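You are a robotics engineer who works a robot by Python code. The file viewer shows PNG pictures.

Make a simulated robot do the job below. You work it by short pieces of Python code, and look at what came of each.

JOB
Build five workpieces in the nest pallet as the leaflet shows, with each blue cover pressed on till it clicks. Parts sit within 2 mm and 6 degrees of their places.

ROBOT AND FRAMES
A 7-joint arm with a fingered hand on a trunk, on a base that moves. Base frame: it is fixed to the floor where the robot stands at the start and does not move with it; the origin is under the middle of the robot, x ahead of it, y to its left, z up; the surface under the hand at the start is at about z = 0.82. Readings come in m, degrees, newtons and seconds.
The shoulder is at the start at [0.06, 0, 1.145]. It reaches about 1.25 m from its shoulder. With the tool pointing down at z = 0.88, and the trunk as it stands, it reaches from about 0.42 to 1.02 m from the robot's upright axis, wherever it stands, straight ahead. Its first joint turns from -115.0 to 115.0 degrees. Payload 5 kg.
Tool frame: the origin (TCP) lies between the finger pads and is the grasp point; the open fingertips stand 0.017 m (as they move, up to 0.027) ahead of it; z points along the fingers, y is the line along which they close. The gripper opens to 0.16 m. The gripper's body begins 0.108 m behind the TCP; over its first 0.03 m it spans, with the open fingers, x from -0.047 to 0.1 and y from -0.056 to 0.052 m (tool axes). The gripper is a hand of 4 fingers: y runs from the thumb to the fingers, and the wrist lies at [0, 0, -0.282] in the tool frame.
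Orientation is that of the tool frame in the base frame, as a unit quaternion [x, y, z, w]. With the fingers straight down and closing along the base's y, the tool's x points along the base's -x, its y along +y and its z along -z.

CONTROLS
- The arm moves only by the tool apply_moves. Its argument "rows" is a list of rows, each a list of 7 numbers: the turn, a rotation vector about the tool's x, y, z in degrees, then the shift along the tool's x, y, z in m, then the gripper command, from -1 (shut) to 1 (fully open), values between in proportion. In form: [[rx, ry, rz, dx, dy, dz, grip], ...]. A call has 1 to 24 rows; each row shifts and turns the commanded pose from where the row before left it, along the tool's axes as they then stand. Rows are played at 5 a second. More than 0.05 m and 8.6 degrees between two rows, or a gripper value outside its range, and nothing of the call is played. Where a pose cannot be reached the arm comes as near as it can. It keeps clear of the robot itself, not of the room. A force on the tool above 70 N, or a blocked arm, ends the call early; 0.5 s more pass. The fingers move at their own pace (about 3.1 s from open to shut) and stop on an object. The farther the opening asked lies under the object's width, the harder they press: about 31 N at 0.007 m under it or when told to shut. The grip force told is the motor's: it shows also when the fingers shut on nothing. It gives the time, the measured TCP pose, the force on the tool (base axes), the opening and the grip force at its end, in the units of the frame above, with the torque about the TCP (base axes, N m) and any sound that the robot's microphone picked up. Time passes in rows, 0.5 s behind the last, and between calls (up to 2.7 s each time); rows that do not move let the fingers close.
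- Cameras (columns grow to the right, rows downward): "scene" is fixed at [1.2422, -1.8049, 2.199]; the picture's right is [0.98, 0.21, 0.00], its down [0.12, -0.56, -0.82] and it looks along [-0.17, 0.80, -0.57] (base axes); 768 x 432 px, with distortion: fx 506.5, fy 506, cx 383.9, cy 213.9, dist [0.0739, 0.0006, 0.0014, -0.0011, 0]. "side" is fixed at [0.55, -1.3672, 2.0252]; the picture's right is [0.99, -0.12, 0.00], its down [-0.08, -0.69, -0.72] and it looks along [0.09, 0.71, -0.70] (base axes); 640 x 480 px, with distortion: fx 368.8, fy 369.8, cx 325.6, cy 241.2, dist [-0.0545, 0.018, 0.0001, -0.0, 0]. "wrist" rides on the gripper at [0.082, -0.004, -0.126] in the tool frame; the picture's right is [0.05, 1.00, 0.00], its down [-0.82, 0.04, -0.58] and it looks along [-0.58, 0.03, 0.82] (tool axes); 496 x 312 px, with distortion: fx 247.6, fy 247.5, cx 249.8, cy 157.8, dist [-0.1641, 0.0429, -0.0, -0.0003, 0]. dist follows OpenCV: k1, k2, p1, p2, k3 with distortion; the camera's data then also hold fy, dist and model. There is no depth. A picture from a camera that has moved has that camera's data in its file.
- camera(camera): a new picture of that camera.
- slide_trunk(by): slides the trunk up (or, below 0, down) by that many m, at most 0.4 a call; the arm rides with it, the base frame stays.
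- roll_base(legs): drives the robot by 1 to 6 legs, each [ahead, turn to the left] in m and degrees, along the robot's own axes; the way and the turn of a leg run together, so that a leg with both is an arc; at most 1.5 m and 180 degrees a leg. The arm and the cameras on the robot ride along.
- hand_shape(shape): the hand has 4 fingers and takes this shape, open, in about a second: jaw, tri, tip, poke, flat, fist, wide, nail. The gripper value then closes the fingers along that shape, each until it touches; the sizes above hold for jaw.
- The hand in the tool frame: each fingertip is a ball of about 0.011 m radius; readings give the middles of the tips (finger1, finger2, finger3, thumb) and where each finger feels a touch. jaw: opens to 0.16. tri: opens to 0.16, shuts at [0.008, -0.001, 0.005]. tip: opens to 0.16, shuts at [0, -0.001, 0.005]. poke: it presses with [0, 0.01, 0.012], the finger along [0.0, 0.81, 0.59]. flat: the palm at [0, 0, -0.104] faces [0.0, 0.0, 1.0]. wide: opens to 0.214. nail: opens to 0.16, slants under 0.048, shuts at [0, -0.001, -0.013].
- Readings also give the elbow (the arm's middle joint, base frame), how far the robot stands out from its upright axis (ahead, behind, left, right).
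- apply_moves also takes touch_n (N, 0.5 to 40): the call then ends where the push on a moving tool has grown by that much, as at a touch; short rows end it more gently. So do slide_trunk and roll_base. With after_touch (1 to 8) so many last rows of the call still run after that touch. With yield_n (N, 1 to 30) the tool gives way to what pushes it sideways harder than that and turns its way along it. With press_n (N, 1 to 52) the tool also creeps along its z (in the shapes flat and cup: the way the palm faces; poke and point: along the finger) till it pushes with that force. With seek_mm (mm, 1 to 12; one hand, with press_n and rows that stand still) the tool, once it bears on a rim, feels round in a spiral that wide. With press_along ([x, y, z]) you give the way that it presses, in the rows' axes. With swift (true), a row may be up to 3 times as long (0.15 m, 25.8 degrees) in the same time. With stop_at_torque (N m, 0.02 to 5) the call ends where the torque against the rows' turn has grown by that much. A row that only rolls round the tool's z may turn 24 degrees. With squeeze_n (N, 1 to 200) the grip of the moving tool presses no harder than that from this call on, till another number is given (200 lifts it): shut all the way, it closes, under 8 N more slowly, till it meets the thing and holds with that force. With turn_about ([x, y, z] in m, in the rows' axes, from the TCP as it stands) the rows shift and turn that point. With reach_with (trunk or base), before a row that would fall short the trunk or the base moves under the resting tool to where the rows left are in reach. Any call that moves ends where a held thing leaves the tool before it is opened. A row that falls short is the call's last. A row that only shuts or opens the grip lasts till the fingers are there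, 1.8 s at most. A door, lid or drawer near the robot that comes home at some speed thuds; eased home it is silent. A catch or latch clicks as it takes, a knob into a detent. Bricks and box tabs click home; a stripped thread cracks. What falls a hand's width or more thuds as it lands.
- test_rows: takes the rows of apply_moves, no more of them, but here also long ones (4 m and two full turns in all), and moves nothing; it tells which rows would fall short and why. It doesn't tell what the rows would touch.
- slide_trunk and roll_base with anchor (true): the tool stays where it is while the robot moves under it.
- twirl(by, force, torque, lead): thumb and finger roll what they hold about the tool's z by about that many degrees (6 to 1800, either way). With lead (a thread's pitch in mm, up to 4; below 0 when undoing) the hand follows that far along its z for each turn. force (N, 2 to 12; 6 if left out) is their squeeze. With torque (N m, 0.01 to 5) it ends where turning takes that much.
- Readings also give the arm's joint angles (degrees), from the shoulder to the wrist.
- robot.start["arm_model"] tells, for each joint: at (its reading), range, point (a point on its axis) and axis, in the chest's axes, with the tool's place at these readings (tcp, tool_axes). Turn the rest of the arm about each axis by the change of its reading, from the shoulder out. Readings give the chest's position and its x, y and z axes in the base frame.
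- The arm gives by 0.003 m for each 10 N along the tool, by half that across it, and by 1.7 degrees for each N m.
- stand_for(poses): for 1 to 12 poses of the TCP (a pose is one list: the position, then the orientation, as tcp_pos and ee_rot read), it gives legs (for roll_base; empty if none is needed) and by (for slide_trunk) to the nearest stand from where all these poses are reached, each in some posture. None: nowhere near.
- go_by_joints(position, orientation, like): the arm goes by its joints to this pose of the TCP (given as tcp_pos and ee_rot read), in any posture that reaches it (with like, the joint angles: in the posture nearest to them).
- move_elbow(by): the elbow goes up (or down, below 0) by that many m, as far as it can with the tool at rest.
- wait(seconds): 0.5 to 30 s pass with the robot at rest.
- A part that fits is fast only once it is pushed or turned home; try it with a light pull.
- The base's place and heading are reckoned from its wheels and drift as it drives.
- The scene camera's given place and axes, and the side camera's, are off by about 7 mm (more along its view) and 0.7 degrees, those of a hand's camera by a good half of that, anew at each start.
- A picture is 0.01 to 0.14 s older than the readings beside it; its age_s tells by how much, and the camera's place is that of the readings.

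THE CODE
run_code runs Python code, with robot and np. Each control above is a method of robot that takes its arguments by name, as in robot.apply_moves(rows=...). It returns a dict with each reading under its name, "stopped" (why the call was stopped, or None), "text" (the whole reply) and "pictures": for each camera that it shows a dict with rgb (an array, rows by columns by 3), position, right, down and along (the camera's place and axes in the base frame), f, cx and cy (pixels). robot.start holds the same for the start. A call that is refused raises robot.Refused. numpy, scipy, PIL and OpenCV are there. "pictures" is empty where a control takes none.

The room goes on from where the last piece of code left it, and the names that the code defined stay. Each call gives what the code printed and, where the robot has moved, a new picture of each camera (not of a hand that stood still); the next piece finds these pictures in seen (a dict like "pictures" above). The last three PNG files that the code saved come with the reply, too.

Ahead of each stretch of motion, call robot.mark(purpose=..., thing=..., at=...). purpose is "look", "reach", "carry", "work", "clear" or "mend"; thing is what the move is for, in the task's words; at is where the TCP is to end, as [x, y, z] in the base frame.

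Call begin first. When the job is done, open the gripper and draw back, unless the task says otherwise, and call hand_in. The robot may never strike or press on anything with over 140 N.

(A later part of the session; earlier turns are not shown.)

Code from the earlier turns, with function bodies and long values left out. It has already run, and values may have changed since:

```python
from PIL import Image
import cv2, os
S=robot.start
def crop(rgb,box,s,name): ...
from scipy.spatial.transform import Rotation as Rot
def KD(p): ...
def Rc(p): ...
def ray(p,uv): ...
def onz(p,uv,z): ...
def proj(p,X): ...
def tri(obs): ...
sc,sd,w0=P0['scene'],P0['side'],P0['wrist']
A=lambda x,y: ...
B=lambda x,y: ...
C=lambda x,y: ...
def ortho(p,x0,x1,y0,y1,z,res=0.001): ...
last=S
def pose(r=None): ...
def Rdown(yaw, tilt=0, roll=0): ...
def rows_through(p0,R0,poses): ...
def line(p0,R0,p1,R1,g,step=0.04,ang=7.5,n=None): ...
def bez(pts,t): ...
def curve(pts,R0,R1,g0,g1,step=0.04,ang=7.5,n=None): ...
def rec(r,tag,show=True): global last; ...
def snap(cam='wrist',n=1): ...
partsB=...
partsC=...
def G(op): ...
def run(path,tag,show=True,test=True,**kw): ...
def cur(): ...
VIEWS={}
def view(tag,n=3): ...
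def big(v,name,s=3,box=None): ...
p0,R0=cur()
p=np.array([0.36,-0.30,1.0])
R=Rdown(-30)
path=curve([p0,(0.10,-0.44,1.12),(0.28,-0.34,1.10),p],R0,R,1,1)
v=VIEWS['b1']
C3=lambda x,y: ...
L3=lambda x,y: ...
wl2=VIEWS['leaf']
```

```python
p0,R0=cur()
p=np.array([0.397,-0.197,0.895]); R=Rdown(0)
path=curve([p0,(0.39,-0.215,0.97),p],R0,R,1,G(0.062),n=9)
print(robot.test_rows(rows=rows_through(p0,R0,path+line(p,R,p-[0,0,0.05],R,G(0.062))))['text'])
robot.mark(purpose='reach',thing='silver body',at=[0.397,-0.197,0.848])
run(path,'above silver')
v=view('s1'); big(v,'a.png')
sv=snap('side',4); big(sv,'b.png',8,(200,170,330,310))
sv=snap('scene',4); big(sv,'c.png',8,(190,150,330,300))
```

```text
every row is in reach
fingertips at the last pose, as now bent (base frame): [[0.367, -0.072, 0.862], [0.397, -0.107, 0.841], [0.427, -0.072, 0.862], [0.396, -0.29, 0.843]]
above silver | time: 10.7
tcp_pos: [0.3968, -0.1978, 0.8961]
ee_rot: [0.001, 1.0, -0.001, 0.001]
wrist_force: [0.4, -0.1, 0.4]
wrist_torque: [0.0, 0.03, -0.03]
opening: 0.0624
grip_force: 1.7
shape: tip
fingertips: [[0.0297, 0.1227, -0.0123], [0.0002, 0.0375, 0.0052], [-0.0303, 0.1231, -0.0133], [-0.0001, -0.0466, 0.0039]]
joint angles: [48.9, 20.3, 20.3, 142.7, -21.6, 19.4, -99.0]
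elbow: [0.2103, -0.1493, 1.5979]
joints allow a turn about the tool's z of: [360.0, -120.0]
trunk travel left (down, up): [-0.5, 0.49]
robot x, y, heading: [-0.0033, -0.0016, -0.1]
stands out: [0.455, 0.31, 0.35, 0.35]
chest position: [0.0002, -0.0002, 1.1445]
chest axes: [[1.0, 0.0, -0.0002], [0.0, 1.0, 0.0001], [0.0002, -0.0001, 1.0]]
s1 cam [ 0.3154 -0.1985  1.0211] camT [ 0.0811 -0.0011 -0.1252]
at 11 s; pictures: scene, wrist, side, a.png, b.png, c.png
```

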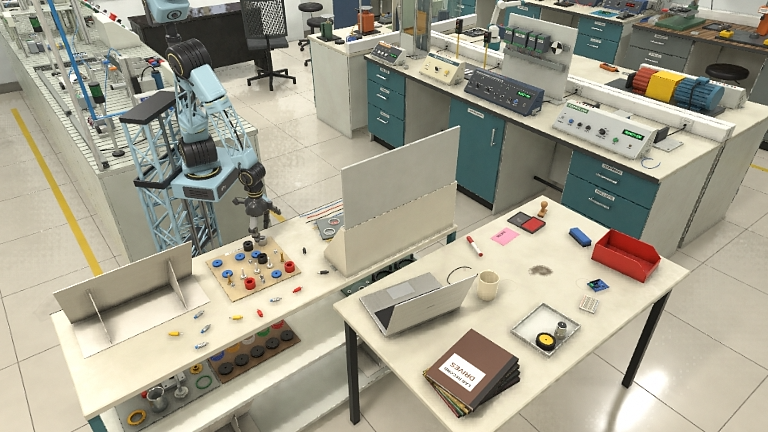

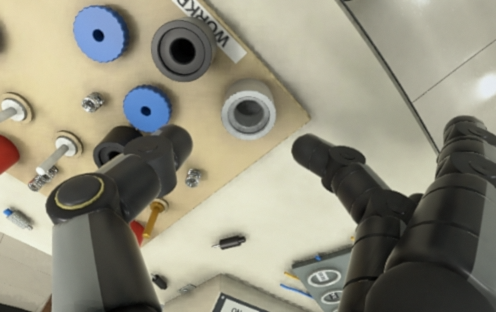

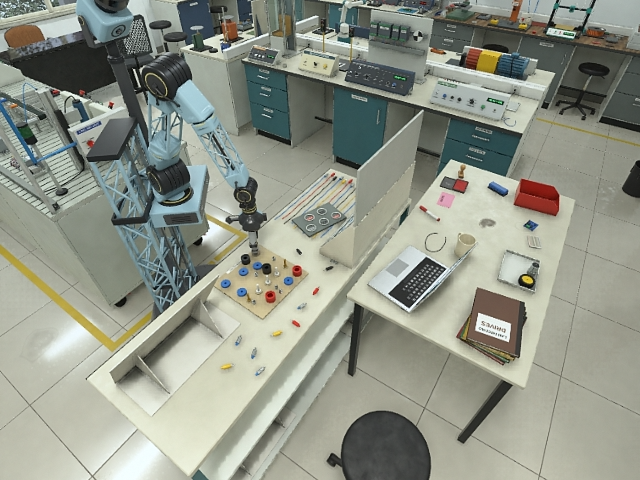

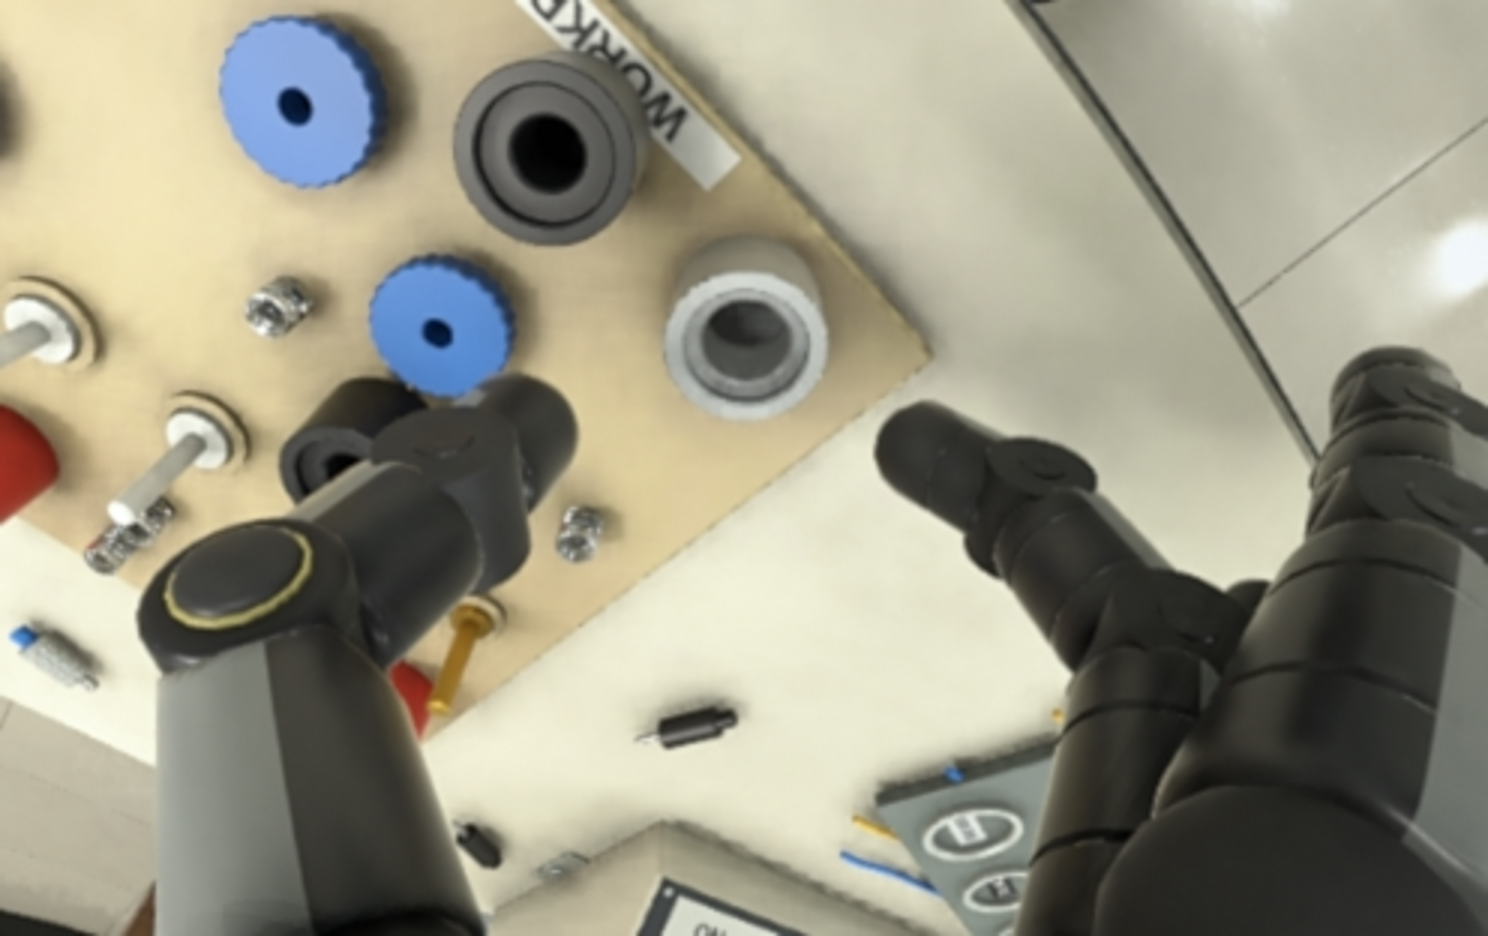

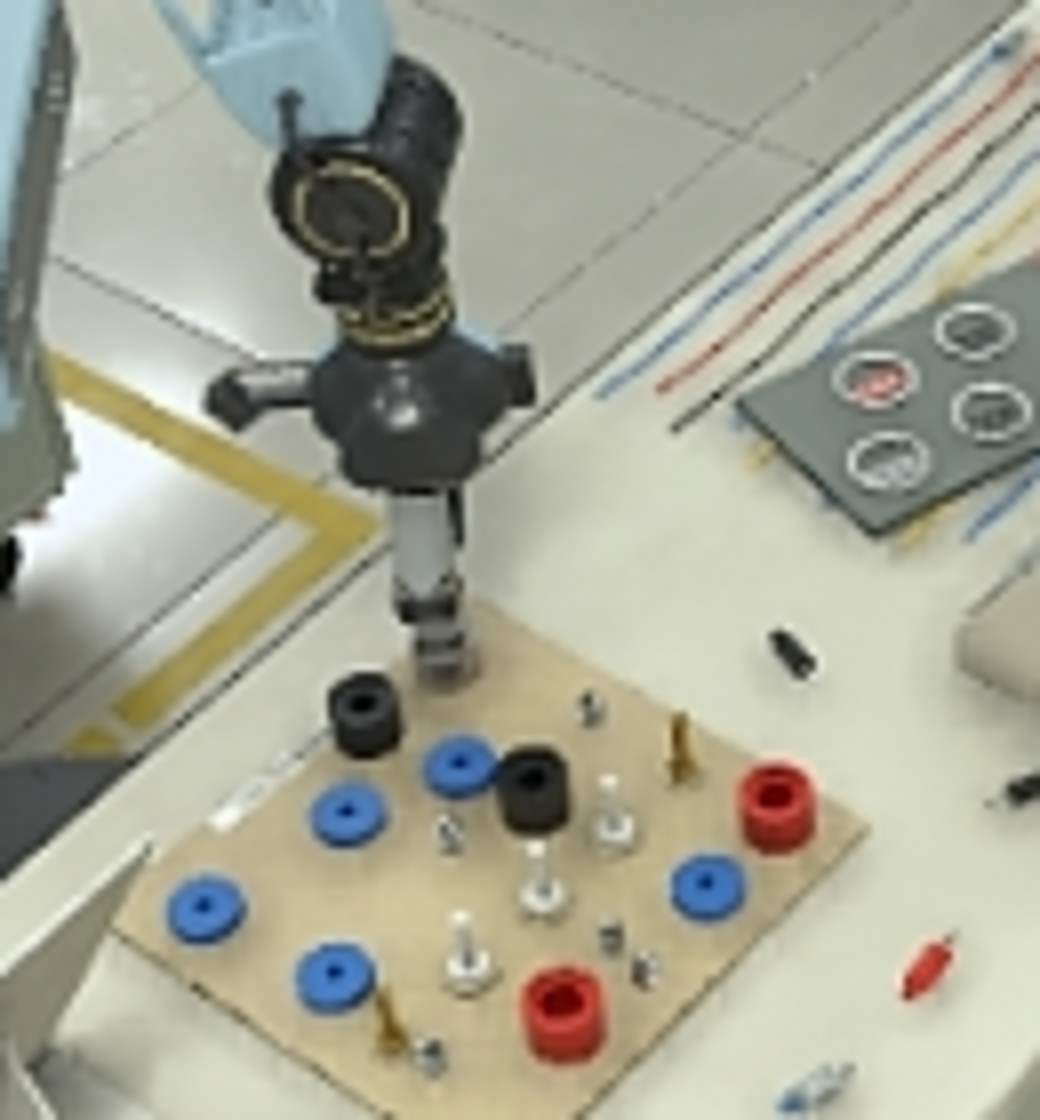

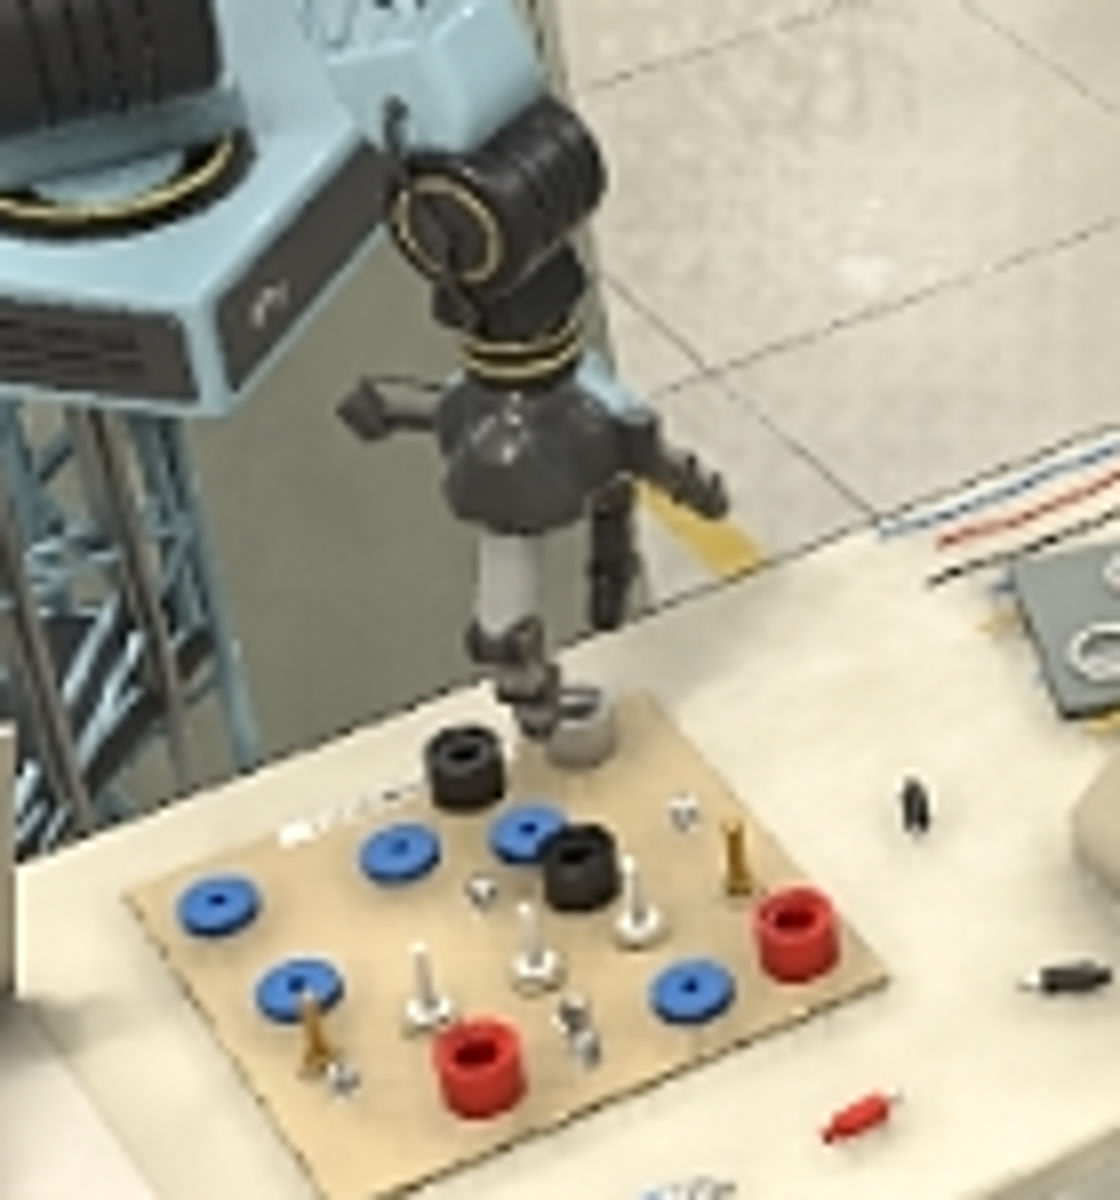

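```python
from scipy.optimize import least_squares
from scipy.ndimage import map_coordinates, gaussian_filter
CAL=np.zeros(6)  # camera-frame shift (m), rotation (rad)
def cal(v,c=None,dn=None):
    c=CAL if c is None else c
    dn=v.get('dn',np.zeros(3)) if dn is None else dn
    R=Rc(v); u,_,vt=np.linalg.svd(R); R=u@vt
    Rn=R@Rot.from_rotvec(c[3:6]).as_matrix()
    return dict(f=v['f'],fy=v['fy'],cx=v['cx'],cy=v['cy'],dist=v['dist'],position=np.array(v['position'])+R@c[:3]+dn,right=Rn[:,0],down=Rn[:,1],along=Rn[:,2],rgb=v['rgb'],rgbf=v.get('rgbf'))
def circ(c,r,th): return np.c_[c[0]+r*np.cos(th),c[1]+r*np.sin(th),np.full(len(th),c[2])]
def edges(p,c,r,n=48,w=2.5,minG=6,sign=0,th=None):
    th=np.linspace(0,2*np.pi,n,endpoint=False) if th is None else th
    u=proj(p,circ(c,r,th)); t=proj(p,circ(c,r,th+1e-3))-u; t/=np.linalg.norm(t,axis=1,keepdims=True)
    N=np.c_[t[:,1],-t[:,0]]; u0=proj(p,np.array(c,float)); N*=np.sign(((u-u0)*N).sum(1))[:,None]
    s=np.arange(-w-0.5,w+0.51,0.125); out=[]
    img=p['rgbf']
    XY=u[:,None,:]+N[:,None,:]*s[None,:,None]
    prof=np.mean([np.stack([map_coordinates(img[...,k],[XY[...,1]+o*t[:,1:2],XY[...,0]+o*t[:,0:1]],order=3,mode='nearest',prefilter=True) for k in range(3)],-1) for o in (-0.4,0.4)],0)
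    d=prof[:,8:]-prof[:,:-8]; sm=s[4:-4]
    g=np.linalg.norm(d,axis=2)
    if sign: g=g*((d.sum(2)*sign)>0)
    for i in range(len(th)):
        if not(3<u[i,0]<492 and 3<u[i,1]<308): continue
        j=np.argmax(g[i]*np.exp(-0.25*(sm/w)**2))
        while 0<j<len(sm)-1 and max(g[i,j-1],g[i,j+1])>g[i,j]: j+=1 if g[i,j+1]>g[i,j-1] else -1
        if j in(0,len(sm)-1) or g[i,j]<minG: continue
        a,b,cc=g[i,j-1:j+2]; o=0.5*(a-cc)/(a-2*b+cc-1e-9)
        out.append(u[i]+N[i]*(sm[j]+o*0.125))
    return np.array(out).reshape(-1,2)
def cres(p,dirs,c,r):
    # radial miss (in px-ish units) of edge rays on the circle's plane; dirs = undistorted camera-frame rays
    d=dirs@Rc(p).T; o=p['position']; t=(c[2]-o[2])/d[:,2]; X=o+d*t[:,None]
    e=X[:,:2]-np.array(c[:2]); rr=np.linalg.norm(e,axis=1); n=e/rr[:,None]
    dn=d/np.linalg.norm(d,axis=1,keepdims=True); tg=np.c_[-n[:,1],n[:,0],np.zeros(len(n))]
    m=np.cross(dn,tg); m/=np.linalg.norm(m,axis=1,keepdims=True)
    return (rr-r)*np.abs((m[:,:2]*n).sum(1))/np.linalg.norm(X-o,axis=1)*247.6
def und(p,uv):
    K,D=KD(p); u=cv2.undistortPointsIter(np.array(uv,float).reshape(-1,1,2),K,D,None,None,(3,100,1e-10)).reshape(-1,2); return np.c_[u,np.ones(len(u))]
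def overlay(p,circs,name,s=6,box=None,pts=None):
    box=box or (0,0,496,312); im=np.array(Image.fromarray(p['rgb']).crop(box).resize(((box[2]-box[0])*s,(box[3]-box[1])*s),Image.BICUBIC))
    T=lambda u:((u+.5-np.array(box[:2]))*s-.5)
    for c,r in circs:
        u=T(proj(p,circ(c,r,np.linspace(0,2*np.pi,60))))
        if np.abs(u).max()<1e4: cv2.polylines(im,[np.int32(u*16)],False,(0,255,0),1,cv2.LINE_AA,4)
    if pts is not None:
        for q in T(np.array(pts).reshape(-1,2)): cv2.circle(im,tuple(np.int32(q*16)),24,(255,0,255),-1,cv2.LINE_AA,4)
    Image.fromarray(im).save(name)
vs=VIEWS['s1']; vb=VIEWS['b1']
for n,o in dict(cov3=[(vs,C3(295,105)),(vb,C3(701,186))],cov4=[(vs,C3(437,332)),(vb,C3(831,288)),(w0,C3(941,20))],
  silver=[(vs,C3(747,347)),(vb,C3(1037,193)),(w0,C3(1106,29))],blk1=[(vs,C3(546,151)),(vb,C3(876,135))],
  pis3=[(vs,C3(121,513)),(vb,C3(800,526))],br2=[(vs,C3(440,708)),(vb,C3(918,555)),(w0,C3(897,254))],
  c2=[(vs,C3(934,354)),(vb,C3(1148,152)),(w0,C3(1167,65))]).items(): print(n,*tri(o))
print(np.linalg.norm(np.diff(onz(vs,[C3(665,347),C3(829,347)],0.853),axis=0)),np.linalg.norm(np.diff(onz(vs,[C3(683,347),C3(810,347)],0.853),axis=0)),np.linalg.norm(np.diff(onz(vs,[C3(702,340),C3(792,340)],0.849),axis=0)))
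print(np.linalg.norm(np.diff(onz(vb,[C3(650,186),C3(753,186)],0.838),axis=0)))
```

```text
cov3 [ 0.3426 -0.3113  0.8316] [array([-0. ,  0.9]), array([-0.2, -0.5])]
cov4 [ 0.403  -0.2821  0.8355] [array([-0.5,  0.7]), array([ 1.1, -0.5]), array([-0.7, -0.4])]
silver [ 0.3975 -0.196   0.8488] [array([-0.8,  0. ]), array([ 1.4, -0.4]), array([-0.6, -0.2])]
blk1 [ 0.3523 -0.2442  0.844 ] [array([-0.1,  1.3]), array([-0.3, -0.8])]
pis3 [ 0.4179 -0.3192  0.9279] [array([ 1.3, 28.5]), array([ -7.9, -15.8])]
br2 [ 0.5242 -0.2949  0.8704] [array([-1.2, -0. ]), array([ 1.2, -0.5]), array([-0.5,  0.1])]
c2 [ 0.4125 -0.1387  0.8163] [array([-1.6,  0.4]), array([ 1.4, -1.1]), array([-0.4,  0.1])]
0.04078752416799121 0.031562747586435846 0.02276238619191835
0.03893699265674203
at 11 s; pictures: none, as the robot has not moved
```

```python
OBJ=dict(cov1=[0.2701,-0.3669],cov2=[0.3374,-0.4205],cov3=[0.3426,-0.3113],cov4=[0.403,-0.2821],cov5=[0.53,-0.3855],
 silver=[0.3975,-0.196],blk1=[0.3523,-0.2442],blk2=[0.4422,-0.3118],red1=[0.5693,-0.3418],red2=[0.4536,-0.4641],
 pis1=[0.4063,-0.4201],pis2=[0.445,-0.3788],pis3=[0.484,-0.337],br1=[0.3674,-0.4621],br2=[0.5235,-0.2953])
# point observations (rough) first
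PO=[('cov1','b1',C3(469,85)),('cov1','leaf',L3(68,912)),('cov2','b1',C3(465,303)),('cov2','leaf',L3(156,751)),
('cov3','s1',C3(295,105)),('cov3','b1',C3(701,186)),('cov4','s1',C3(437,332)),('cov4','b1',C3(831,288)),('cov4','start',C3(941,20)),
('cov5','b1',C3(751,582)),('cov5','start',C3(737,240)),('cov5','leaf',L3(33,611)),
('silver','s1',C3(747,347)),('silver','b1',C3(1037,193)),('silver','start',C3(1106,29)),('blk1','s1',C3(546,151)),('blk1','b1',C3(876,135)),
('blk2','b1',C3(809,411)),('blk2','start',C3(882,96)),('red1','b1',C3(858,623)),('red1','start',C3(805,315)),
('red2','b1',C3(536,554)),('red2','start',C3(594,103)),('red2','leaf',L3(172,598)),
('pis1','b1',C3(545,467)),('pis1','leaf',L3(103,645)),('pis2','b1',C3(676,497)),('pis2','leaf',L3(12,648)),('pis2','s1',C3(121,513)),('pis3','b1',C3(800,526)),
('br1','b1',C3(411,437)),('br1','leaf',L3(195,645)),('br2','b1',C3(918,555)),('br2','start',C3(897,254)),('br2','s1',C3(440,708))]
cls=lambda n:'cov' if n.startswith('cov') else 'rod' if n[:2] in('pi','br') else 'body'
ZZ=dict(cov=0.836,body=0.852,rod=0.871)
names=list(OBJ); vn=list(VIEWS)
def unpack(x):
    c=x[:6]; z=dict(zip(ZZ,x[6:9])); o=dict(zip(names,x[9:9+2*len(names)].reshape(-1,2))); dn=dict(zip(vn,x[9+2*len(names):].reshape(-1,3))); return c,z,o,dn
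def f(x,sg):
    c,z,o,dn=unpack(x); ps={k:cal(VIEWS[k],c,dn[k]) for k in vn}
    r=[(proj(ps[k],np.r_[o[n],z[cls(n)]])-np.array(uv))/0.3 for n,k,uv in PO]
    return np.r_[np.concatenate(r),c[:3]/0.003,c[3:]/0.006,np.concatenate([dn[k] for k in vn])/sg]
for sg in (1e-5,0.001):
    x0=np.r_[np.zeros(6),list(ZZ.values()),np.ravel([OBJ[n] for n in names]),np.zeros(3*len(vn))]
    s=least_squares(f,x0,args=(sg,),x_scale=1e-3); c,z,o,dn=unpack(s.x)
    print(sg,'rms',np.sqrt(np.mean((s.fun[:2*len(PO)]*.3)**2)),c[:3]*1e3,np.degrees(c[3:]),z,{k:v*1e3 for k,v in dn.items()})
    print(np.sqrt(np.diag(np.linalg.inv(s.jac.T@s.jac)))[:9]*1e3)
print(o)
CAL=c.copy(); ZZ=z; OBJ={k:v.copy() for k,v in o.items()}
for k in vn: VIEWS[k]['dn']=dn[k].copy()
```

```text
1e-05 rms 0.3115620855915156 [-2.0246 -3.5279 -0.8867] [ 0.2479  0.3921 -0.2356] {'cov': np.float64(0.8380499915800047), 'body': np.float64(0.851509668052305), 'rod': np.float64(0.8697821089884041)} {'start': array([0.0001, 0.0021, 0.0004]), 'leaf': array([-0.0008, -0.001 , -0.0011]), 'b1': array([ 0.0008,  0.001 , -0.    ]), 's1': array([-0.    , -0.0022,  0.0007])}
[0.4757 1.2148 1.3157 1.9595 1.9804 1.5813 1.7373 1.5915 1.6143]
0.001 rms 0.1939413627478259 [-1.939  -0.5391 -1.6808] [ 0.2573  0.3101 -0.2031] {'cov': np.float64(0.8404674133507949), 'body': np.float64(0.8548467912956651), 'rod': np.float64(0.8721834372394454)} {'start': array([-0.2928,  0.5507,  0.0574]), 'leaf': array([-0.41  ,  0.0808,  0.1426]), 'b1': array([0.405 , 0.5464, 0.0767]), 's1': array([ 0.2978, -1.1779, -0.2768])}
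[1.7286 2.1923 2.2459 2.6047 2.9705 2.9947 2.8614 2.8712 2.8257]
{'cov1': array([ 0.2672, -0.3651]), 'cov2': array([ 0.3351, -0.4184]), 'cov3': array([ 0.3396, -0.3088]), 'cov4': array([ 0.3989, -0.2819]), 'cov5': array([ 0.5274, -0.3831]), 'silver': array([ 0.3928, -0.1977]), 'blk1': array([ 0.3479, -0.244 ]), 'blk2': array([ 0.439 , -0.3111]), 'red1': array([ 0.5669, -0.3404]), 'red2': array([ 0.4508, -0.462 ]), 'pis1': array([ 0.4037, -0.4172]), 'pis2': array([ 0.4421, -0.3759]), 'pis3': array([ 0.4804, -0.3355]), 'br1': array([ 0.365 , -0.4593]), 'br2': array([ 0.5201, -0.2942])}
at 11 s; pictures: none, as the robot has not moved
```

```python
rs=[robot.camera(camera='wrist') for i in range(2)]
print(rs[0].keys()); print(rs[0]['text'])
def toolcam(v,c=None):
    # camera in the tool frame
    c=CAL if c is None else c
    Rn=camR0@Rot.from_rotvec(c[3:6]).as_matrix()
    return dict(f=v['f'],fy=v['fy'],cx=v['cx'],cy=v['cy'],dist=v['dist'],position=camT0+camR0@c[:3],right=Rn[:,0],down=Rn[:,1],along=Rn[:,2],rgb=v['rgb'],rgbf=v.get('rgbf'))
Ms=[pose(v['r'])[1].inv().as_matrix()@Rc(v) for v in VIEWS.values()]
u,_,vt=np.linalg.svd(np.mean(Ms,0)); camR0=u@vt; camT0=np.array([0.082,-0.004,-0.126])
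print(camR0,[Rot.from_matrix(camR0.T@m).as_rotvec(degrees=True) for m in Ms])
def ballpts(p,c,r,th):
    d=np.array(c)-p['position']; L=np.linalg.norm(d); d/=L
    a=p['right']-d*(p['right']@d); a/=np.linalg.norm(a); b=np.cross(d,a)
    return np.array(c)-d*r*r/L+r*np.sqrt(1-r*r/L/L)*(np.cos(th)[:,None]*a+np.sin(th)[:,None]*b)
def showtips(k,name,box,s=6):
    v=VIEWS[k]; p=toolcam(v)
    im=np.array(Image.fromarray(p['rgb']).crop(box).resize(((box[2]-box[0])*s,(box[3]-box[1])*s),Image.BICUBIC))
    for c in v['r']['fingertips']:
        u=(proj(p,ballpts(p,c,0.011,np.linspace(0,2*np.pi,50)))+.5-np.array(box[:2]))*s-.5
        cv2.polylines(im,[np.int32(u*16)],False,(0,255,0),1,cv2.LINE_AA,4)
    Image.fromarray(im).save(name)
showtips('s1','a.png',(120,100,360,200),7); showtips('start','b.png',(50,80,450,220),4); showtips('b1','c.png',(50,90,496,200),4)
```

```text
dict_keys(['stopped', 'text', 'taken', 'pictures'])
taken
[[ 0.0502 -0.8155 -0.5766]
 [ 0.9987  0.0407  0.0294]
 [-0.0006 -0.5773  0.8165]] [array([-0.0638,  0.0009,  0.0228]), array([-0.0456, -0.0424, -0.0786]), array([-0.0016, -0.0539,  0.0714]), array([ 0.111 ,  0.0953, -0.0156])]
at 11 s; pictures: a.png, b.png, c.png
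```

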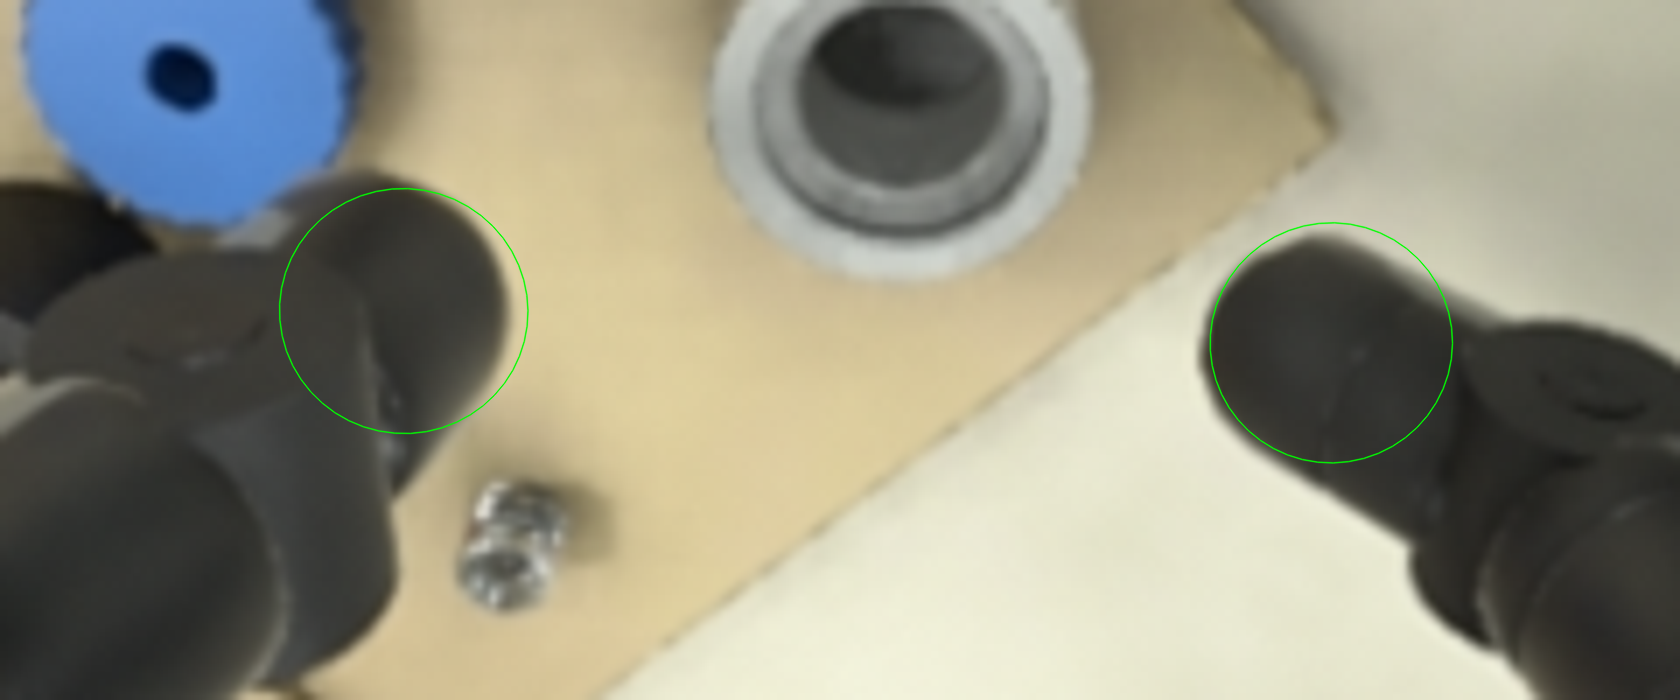

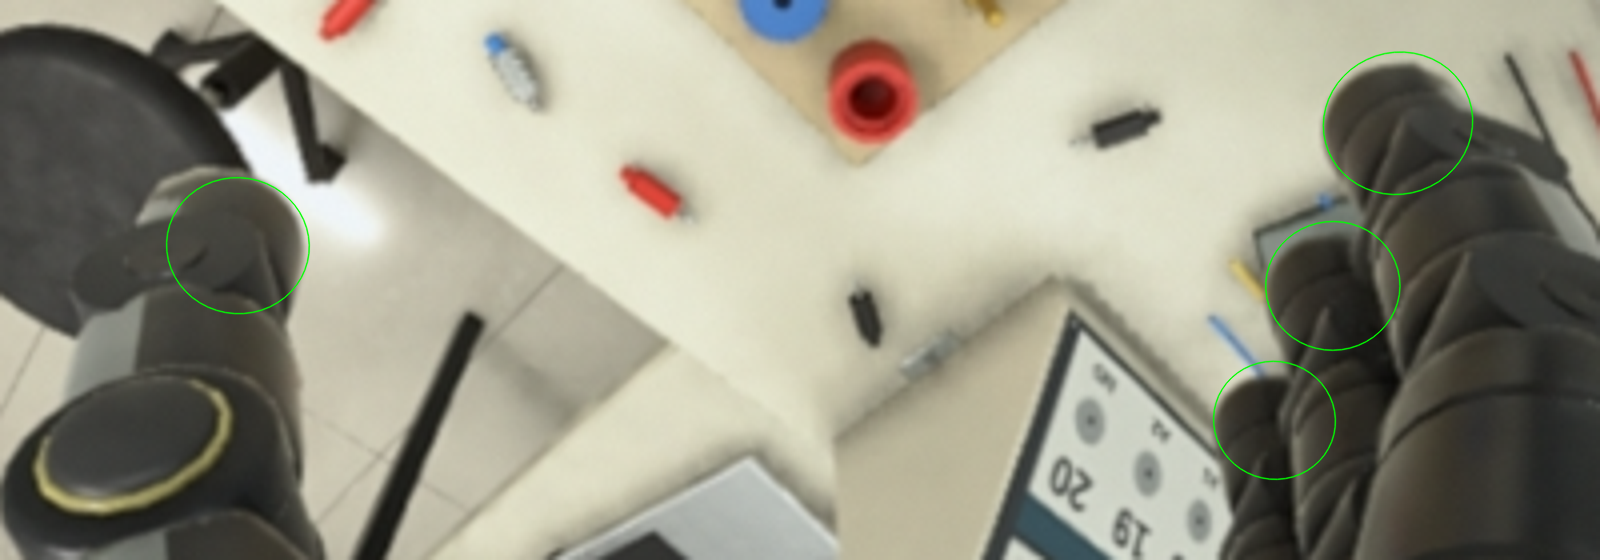

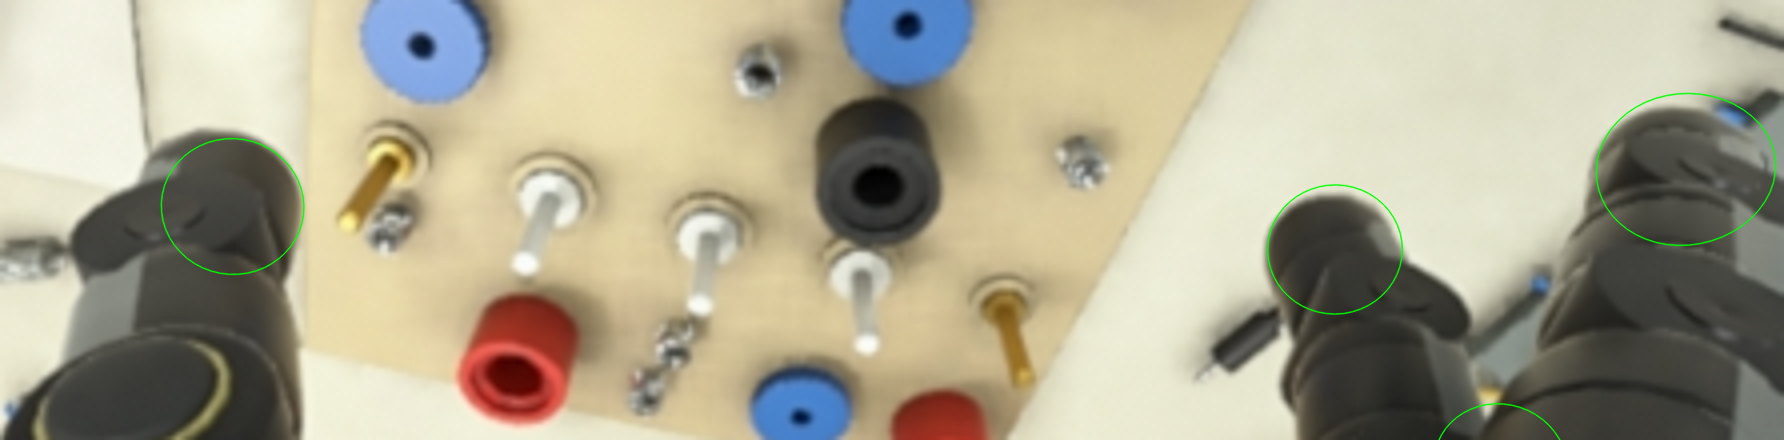

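```python
def tipfit(v,c0,r0,th):
    p=toolcam(v); u=proj(p,ballpts(p,c0,r0,th)); u0=proj(p,np.array(c0,float)); N=u-u0; N/=np.linalg.norm(N,axis=1,keepdims=True)
    s=np.arange(-6,6,0.1); g=v['rgbf'].mean(2); pts=[]
    for a,n in zip(u,N):
        pr=map_coordinates(g,[a[1]+n[1]*s,a[0]+n[0]*s],order=3); d=pr[10:]-pr[:-10]; j=np.argmax(d)
        if d[j]>15: pts.append(a+n*s[5:-5][j])
    d=ray(p,pts)
    # cone fit
    w=np.linalg.lstsq(d,np.ones(len(d)),rcond=None)[0]; ax=w/np.linalg.norm(w); al=np.arccos(1/np.linalg.norm(w))
    t=(c0[2]-p['position'][2])/ax[2]; c=p['position']+ax*t
    return c,t*np.sin(al),np.std(np.arccos(d@ax))*247
for k in ('start','b1','leaf','s1'):
    v=VIEWS[k]; ft=v['r']['fingertips']
    a=tipfit(v,ft[3],0.0115,np.radians(np.linspace(-100,30,30))); b=tipfit(v,ft[1],0.0105,np.radians(np.linspace(150,265,30)))
    print(k,'thumb',a,ft[3],'\n   finger',b,ft[1],'gap',b[0][1]-b[1]-a[0][1]-a[1],v['r']['opening'])
def tcp_from(v):
    p=cal(v); t=toolcam(v); R=Rc(p)@Rc(t).T
    return p['position']-R@t['position'],Rot.from_matrix(R)
pt,Rt=tcp_from(VIEWS['s1']); print(pt,Rt.as_quat(),OBJ['silver'],ZZ)
```

```text
start thumb (array([ 0.0008, -0.0937,  0.0038]), np.float64(0.011539407937186318), np.float64(1.0673079265115242)) [0.0002, -0.0921, 0.0038] 
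   finger (array([0.0033, 0.084 , 0.0074]), np.float64(0.007905366898288855), np.float64(3.134801526938277)) [-0.0001, 0.09, 0.0074] gap 0.15828739670832975 0.1597
b1 thumb (array([-0.0005, -0.0955,  0.0038]), np.float64(0.012608443338547742), np.float64(0.10383402821093726)) [0.0, -0.0931, 0.0038] 
   finger (array([-0.0016,  0.0893,  0.0066]), np.float64(0.010305421752909737), np.float64(0.08776338023503369)) [-0.0003, 0.0901, 0.0066] gap 0.16192889286409454 0.1597
leaf thumb (array([-0.007 , -0.1   ,  0.0038]), np.float64(0.017981813971739417), np.float64(0.9280644411554119)) [0.0, -0.0931, 0.0038] 
   finger (array([-0.0012,  0.0894,  0.0066]), np.float64(0.010047926997442806), np.float64(1.4946185306842308)) [-0.0003, 0.0901, 0.0066] gap 0.16139981225669692 0.1597
s1 thumb (array([-0.0006, -0.0499,  0.0039]), np.float64(0.012401151368228945), np.float64(0.10849129450307662)) [-0.0001, -0.0466, 0.0039] 
   finger (array([-0.0012,  0.0367,  0.0052]), np.float64(0.010760595957028161), np.float64(0.2514456309780459)) [0.0002, 0.0375, 0.0052] gap 0.06345000952806854 0.0624
[ 0.3977 -0.1959  0.8948] [ 0.0004  1.     -0.0004  0.    ] [ 0.3928 -0.1977] {'cov': np.float64(0.8404674133507949), 'body': np.float64(0.8548467912956651), 'rod': np.float64(0.8721834372394454)}
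at 11 s; pictures: none, as the robot has not moved
```

```python
def fitc(p,c,r,free='xyr',it=3,w=2.5,th=None,sign=0,n=48,minG=6):
    c=np.array(c,float); r=float(r)
    for i in range(it):
        E=edges(p,c,r,n=n,w=w if i==0 else min(w,1.5),th=th,sign=sign,minG=minG); D=und(p,E)
        def un(x):
            cc=c.copy(); rr=r
            for a,b in zip(free,x):
                if a=='r': rr=b
                else: cc['xyz'.index(a)]=b
            return cc,rr
        x0=[r if a=='r' else c['xyz'.index(a)] for a in free]
        s=least_squares(lambda x:cres(p,D,*un(x)),x0,x_scale=1e-3,loss='cauchy',f_scale=0.25); c,r=un(s.x)
    res=cres(p,D,c,r)
    return c,r,float(np.median(np.abs(res))),len(E),E
p=cal(VIEWS['s1'])
a=fitc(p,[*OBJ['silver'],ZZ['body']],0.020); print(a[:4])
b=fitc(p,a[0],0.0157); print(b[:4])
c_=fitc(p,a[0]-[0,0,0.004],0.0114,free='zr'); print(c_[:4])
d_=fitc(p,[*OBJ['blk1'],ZZ['body']],0.020); print(d_[:4])
e_=fitc(p,[*OBJ['cov3'],ZZ['cov']],0.019); print(e_[:4])
overlay(p,[a[:2],b[:2],c_[:2],d_[:2],e_[:2]],'a.png',7,(60,0,290,150),pts=np.r_[a[4],d_[4]])
for k in ('b1','start'):
    print(k,fitc(cal(VIEWS[k]),[*OBJ['silver'],ZZ['body']],0.020)[:4])
```

```text
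(array([ 0.3936, -0.1981,  0.8548]), np.float64(0.02002874393533008), 0.19749458594056657, 48)
(array([ 0.3931, -0.1982,  0.8548]), np.float64(0.015642579638396728), 0.12749148345915234, 48)
(array([ 0.3936, -0.1981,  0.8499]), np.float64(0.011173756785042604), 0.12251781557269176, 48)
(array([ 0.3491, -0.2447,  0.8548]), np.float64(0.020424179593598928), 0.093558309706913, 47)
(array([ 0.3399, -0.309 ,  0.8405]), np.float64(0.019233871164736255), 0.20422067570896346, 48)
b1 (array([ 0.3933, -0.1978,  0.8548]), np.float64(0.020082463021640077), 0.06064869802276987, 48)
start (array([ 0.3927, -0.1976,  0.8548]), np.float64(0.01998868260704836), 0.04887169235660964, 31)
at 11 s; pictures: a.png
```

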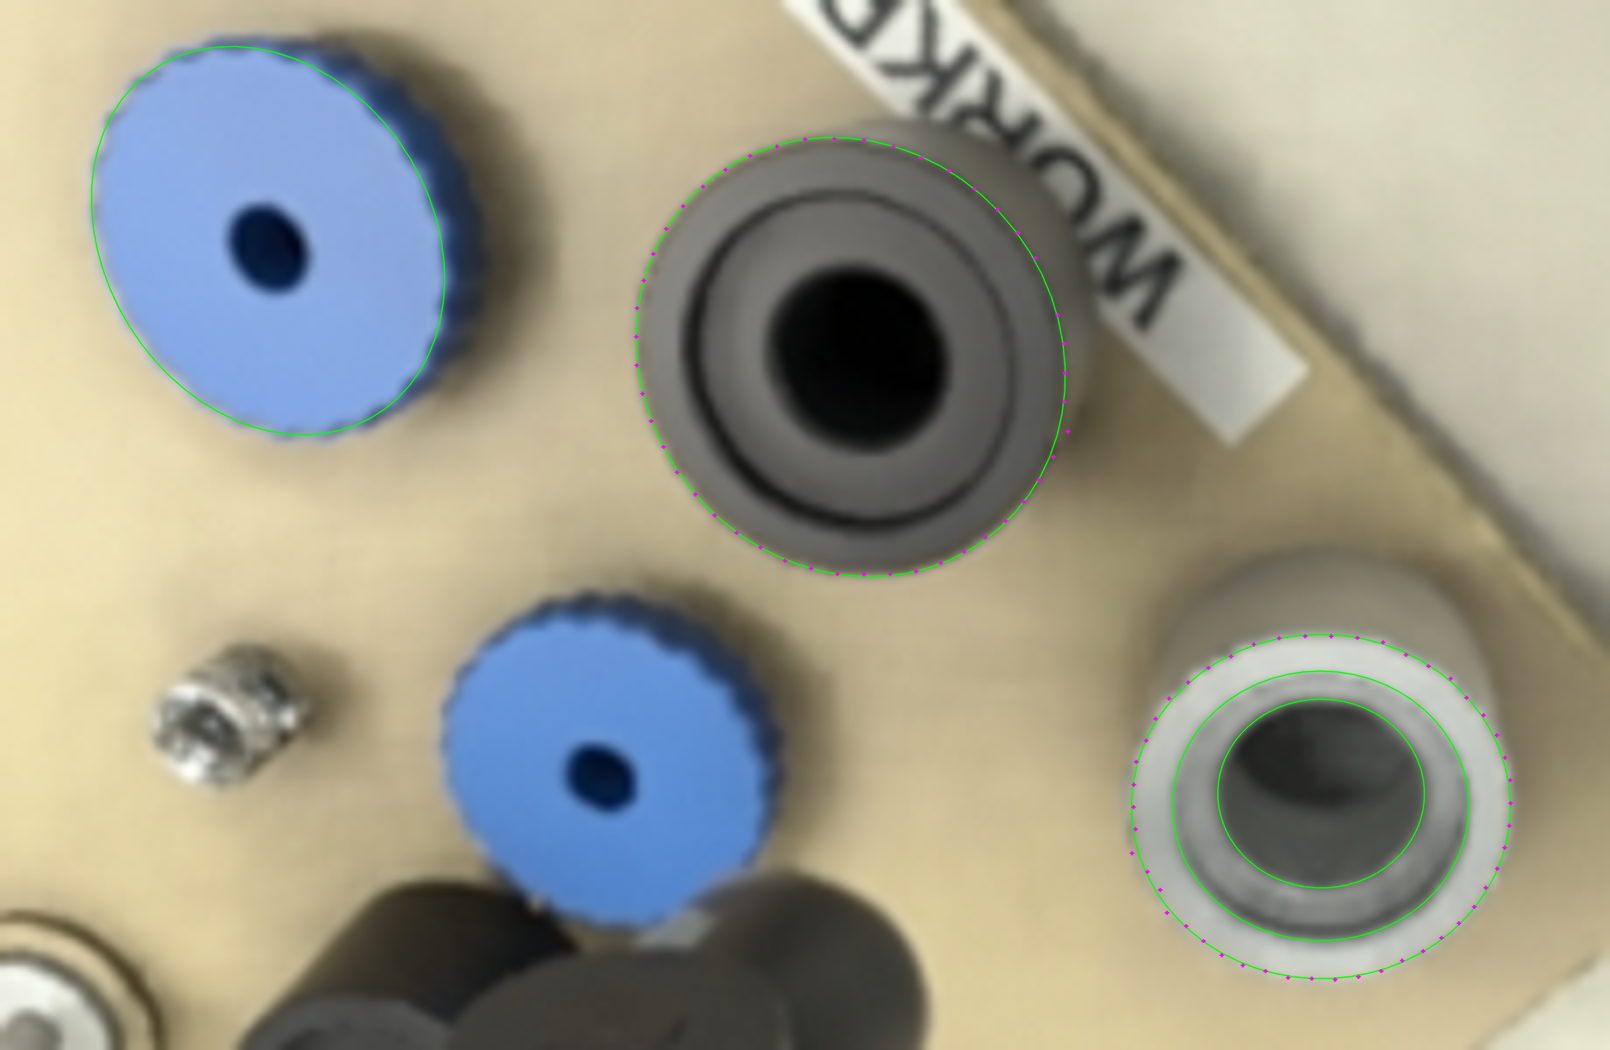

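```python
EST=None
def cur():
    return EST if EST is not None else pose()
def run(path,tag,show=True,test=True,**kw):
    global EST
    p0,R0=cur()
    rows=rows_through(p0,R0,path)
    if test:
        t=robot.test_rows(rows=rows)
        if 'every row is in reach' not in t['text']:
            print(t['text']); raise RuntimeError('not in reach')
    r=robot.apply_moves(rows=rows,**kw); r['goal']=path[-1]; r['from']=(p0,R0)
    EST=None if (r['stopped'] or kw.get('press_n') or kw.get('yield_n')) else (np.array(path[-1][0]),path[-1][1])
    rec(r,tag,False)
    if show: brief(r,tag)
    return r
def brief(r,tag=''):
    skip=('joint angles','elbow','trunk','robot x','stands out','chest','shape','joints allow')
    print(tag,'|',' ; '.join(l for l in r['text'].split('\n') if not l.startswith(skip)))
EST=(pt,Rt)
R=Rdown(0); p=np.array([0.3926,-0.194,0.850])
path=curve([pt,[p[0],p[1],0.875],p],Rt,R,G(0.058),G(0.054),n=4)
path+=[(p,R,-1)]
robot.mark(purpose='reach',thing='silver body',at=list(map(float,p)))
r=run(path,'grip silver',squeeze_n=10)
v=view('s2'); big(v,'a.png',7,(130,70,360,220))
print(tcp_from(v)[0])
```

```text
grip silver | time: 13.6 ; tcp_pos: [0.3906, -0.1951, 0.8523] ; ee_rot: [0.002, 1.0, -0.001, 0.001] ; wrist_force: [-1.0, -0.1, -0.2] ; wrist_torque: [-0.01, 0.02, 0.0] ; opening: 0.0365 ; grip_force: 10.2 ; fingertips: [[0.0296, 0.1083, -0.0025], [0.0004, 0.0268, 0.0059], [-0.03, 0.1082, -0.003], [0.0001, -0.03, 0.0042]] ; touch: [-, [0.0002, 0.0189, 0.0064], -, [-0.0004, -0.0213, 0.0037]]
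s2 cam [ 0.3106 -0.1991  0.9777] camT [ 0.0797 -0.0046 -0.1256]
[ 0.3929 -0.1955  0.8519]
at 14 s; pictures: scene, wrist, side, a.png
```

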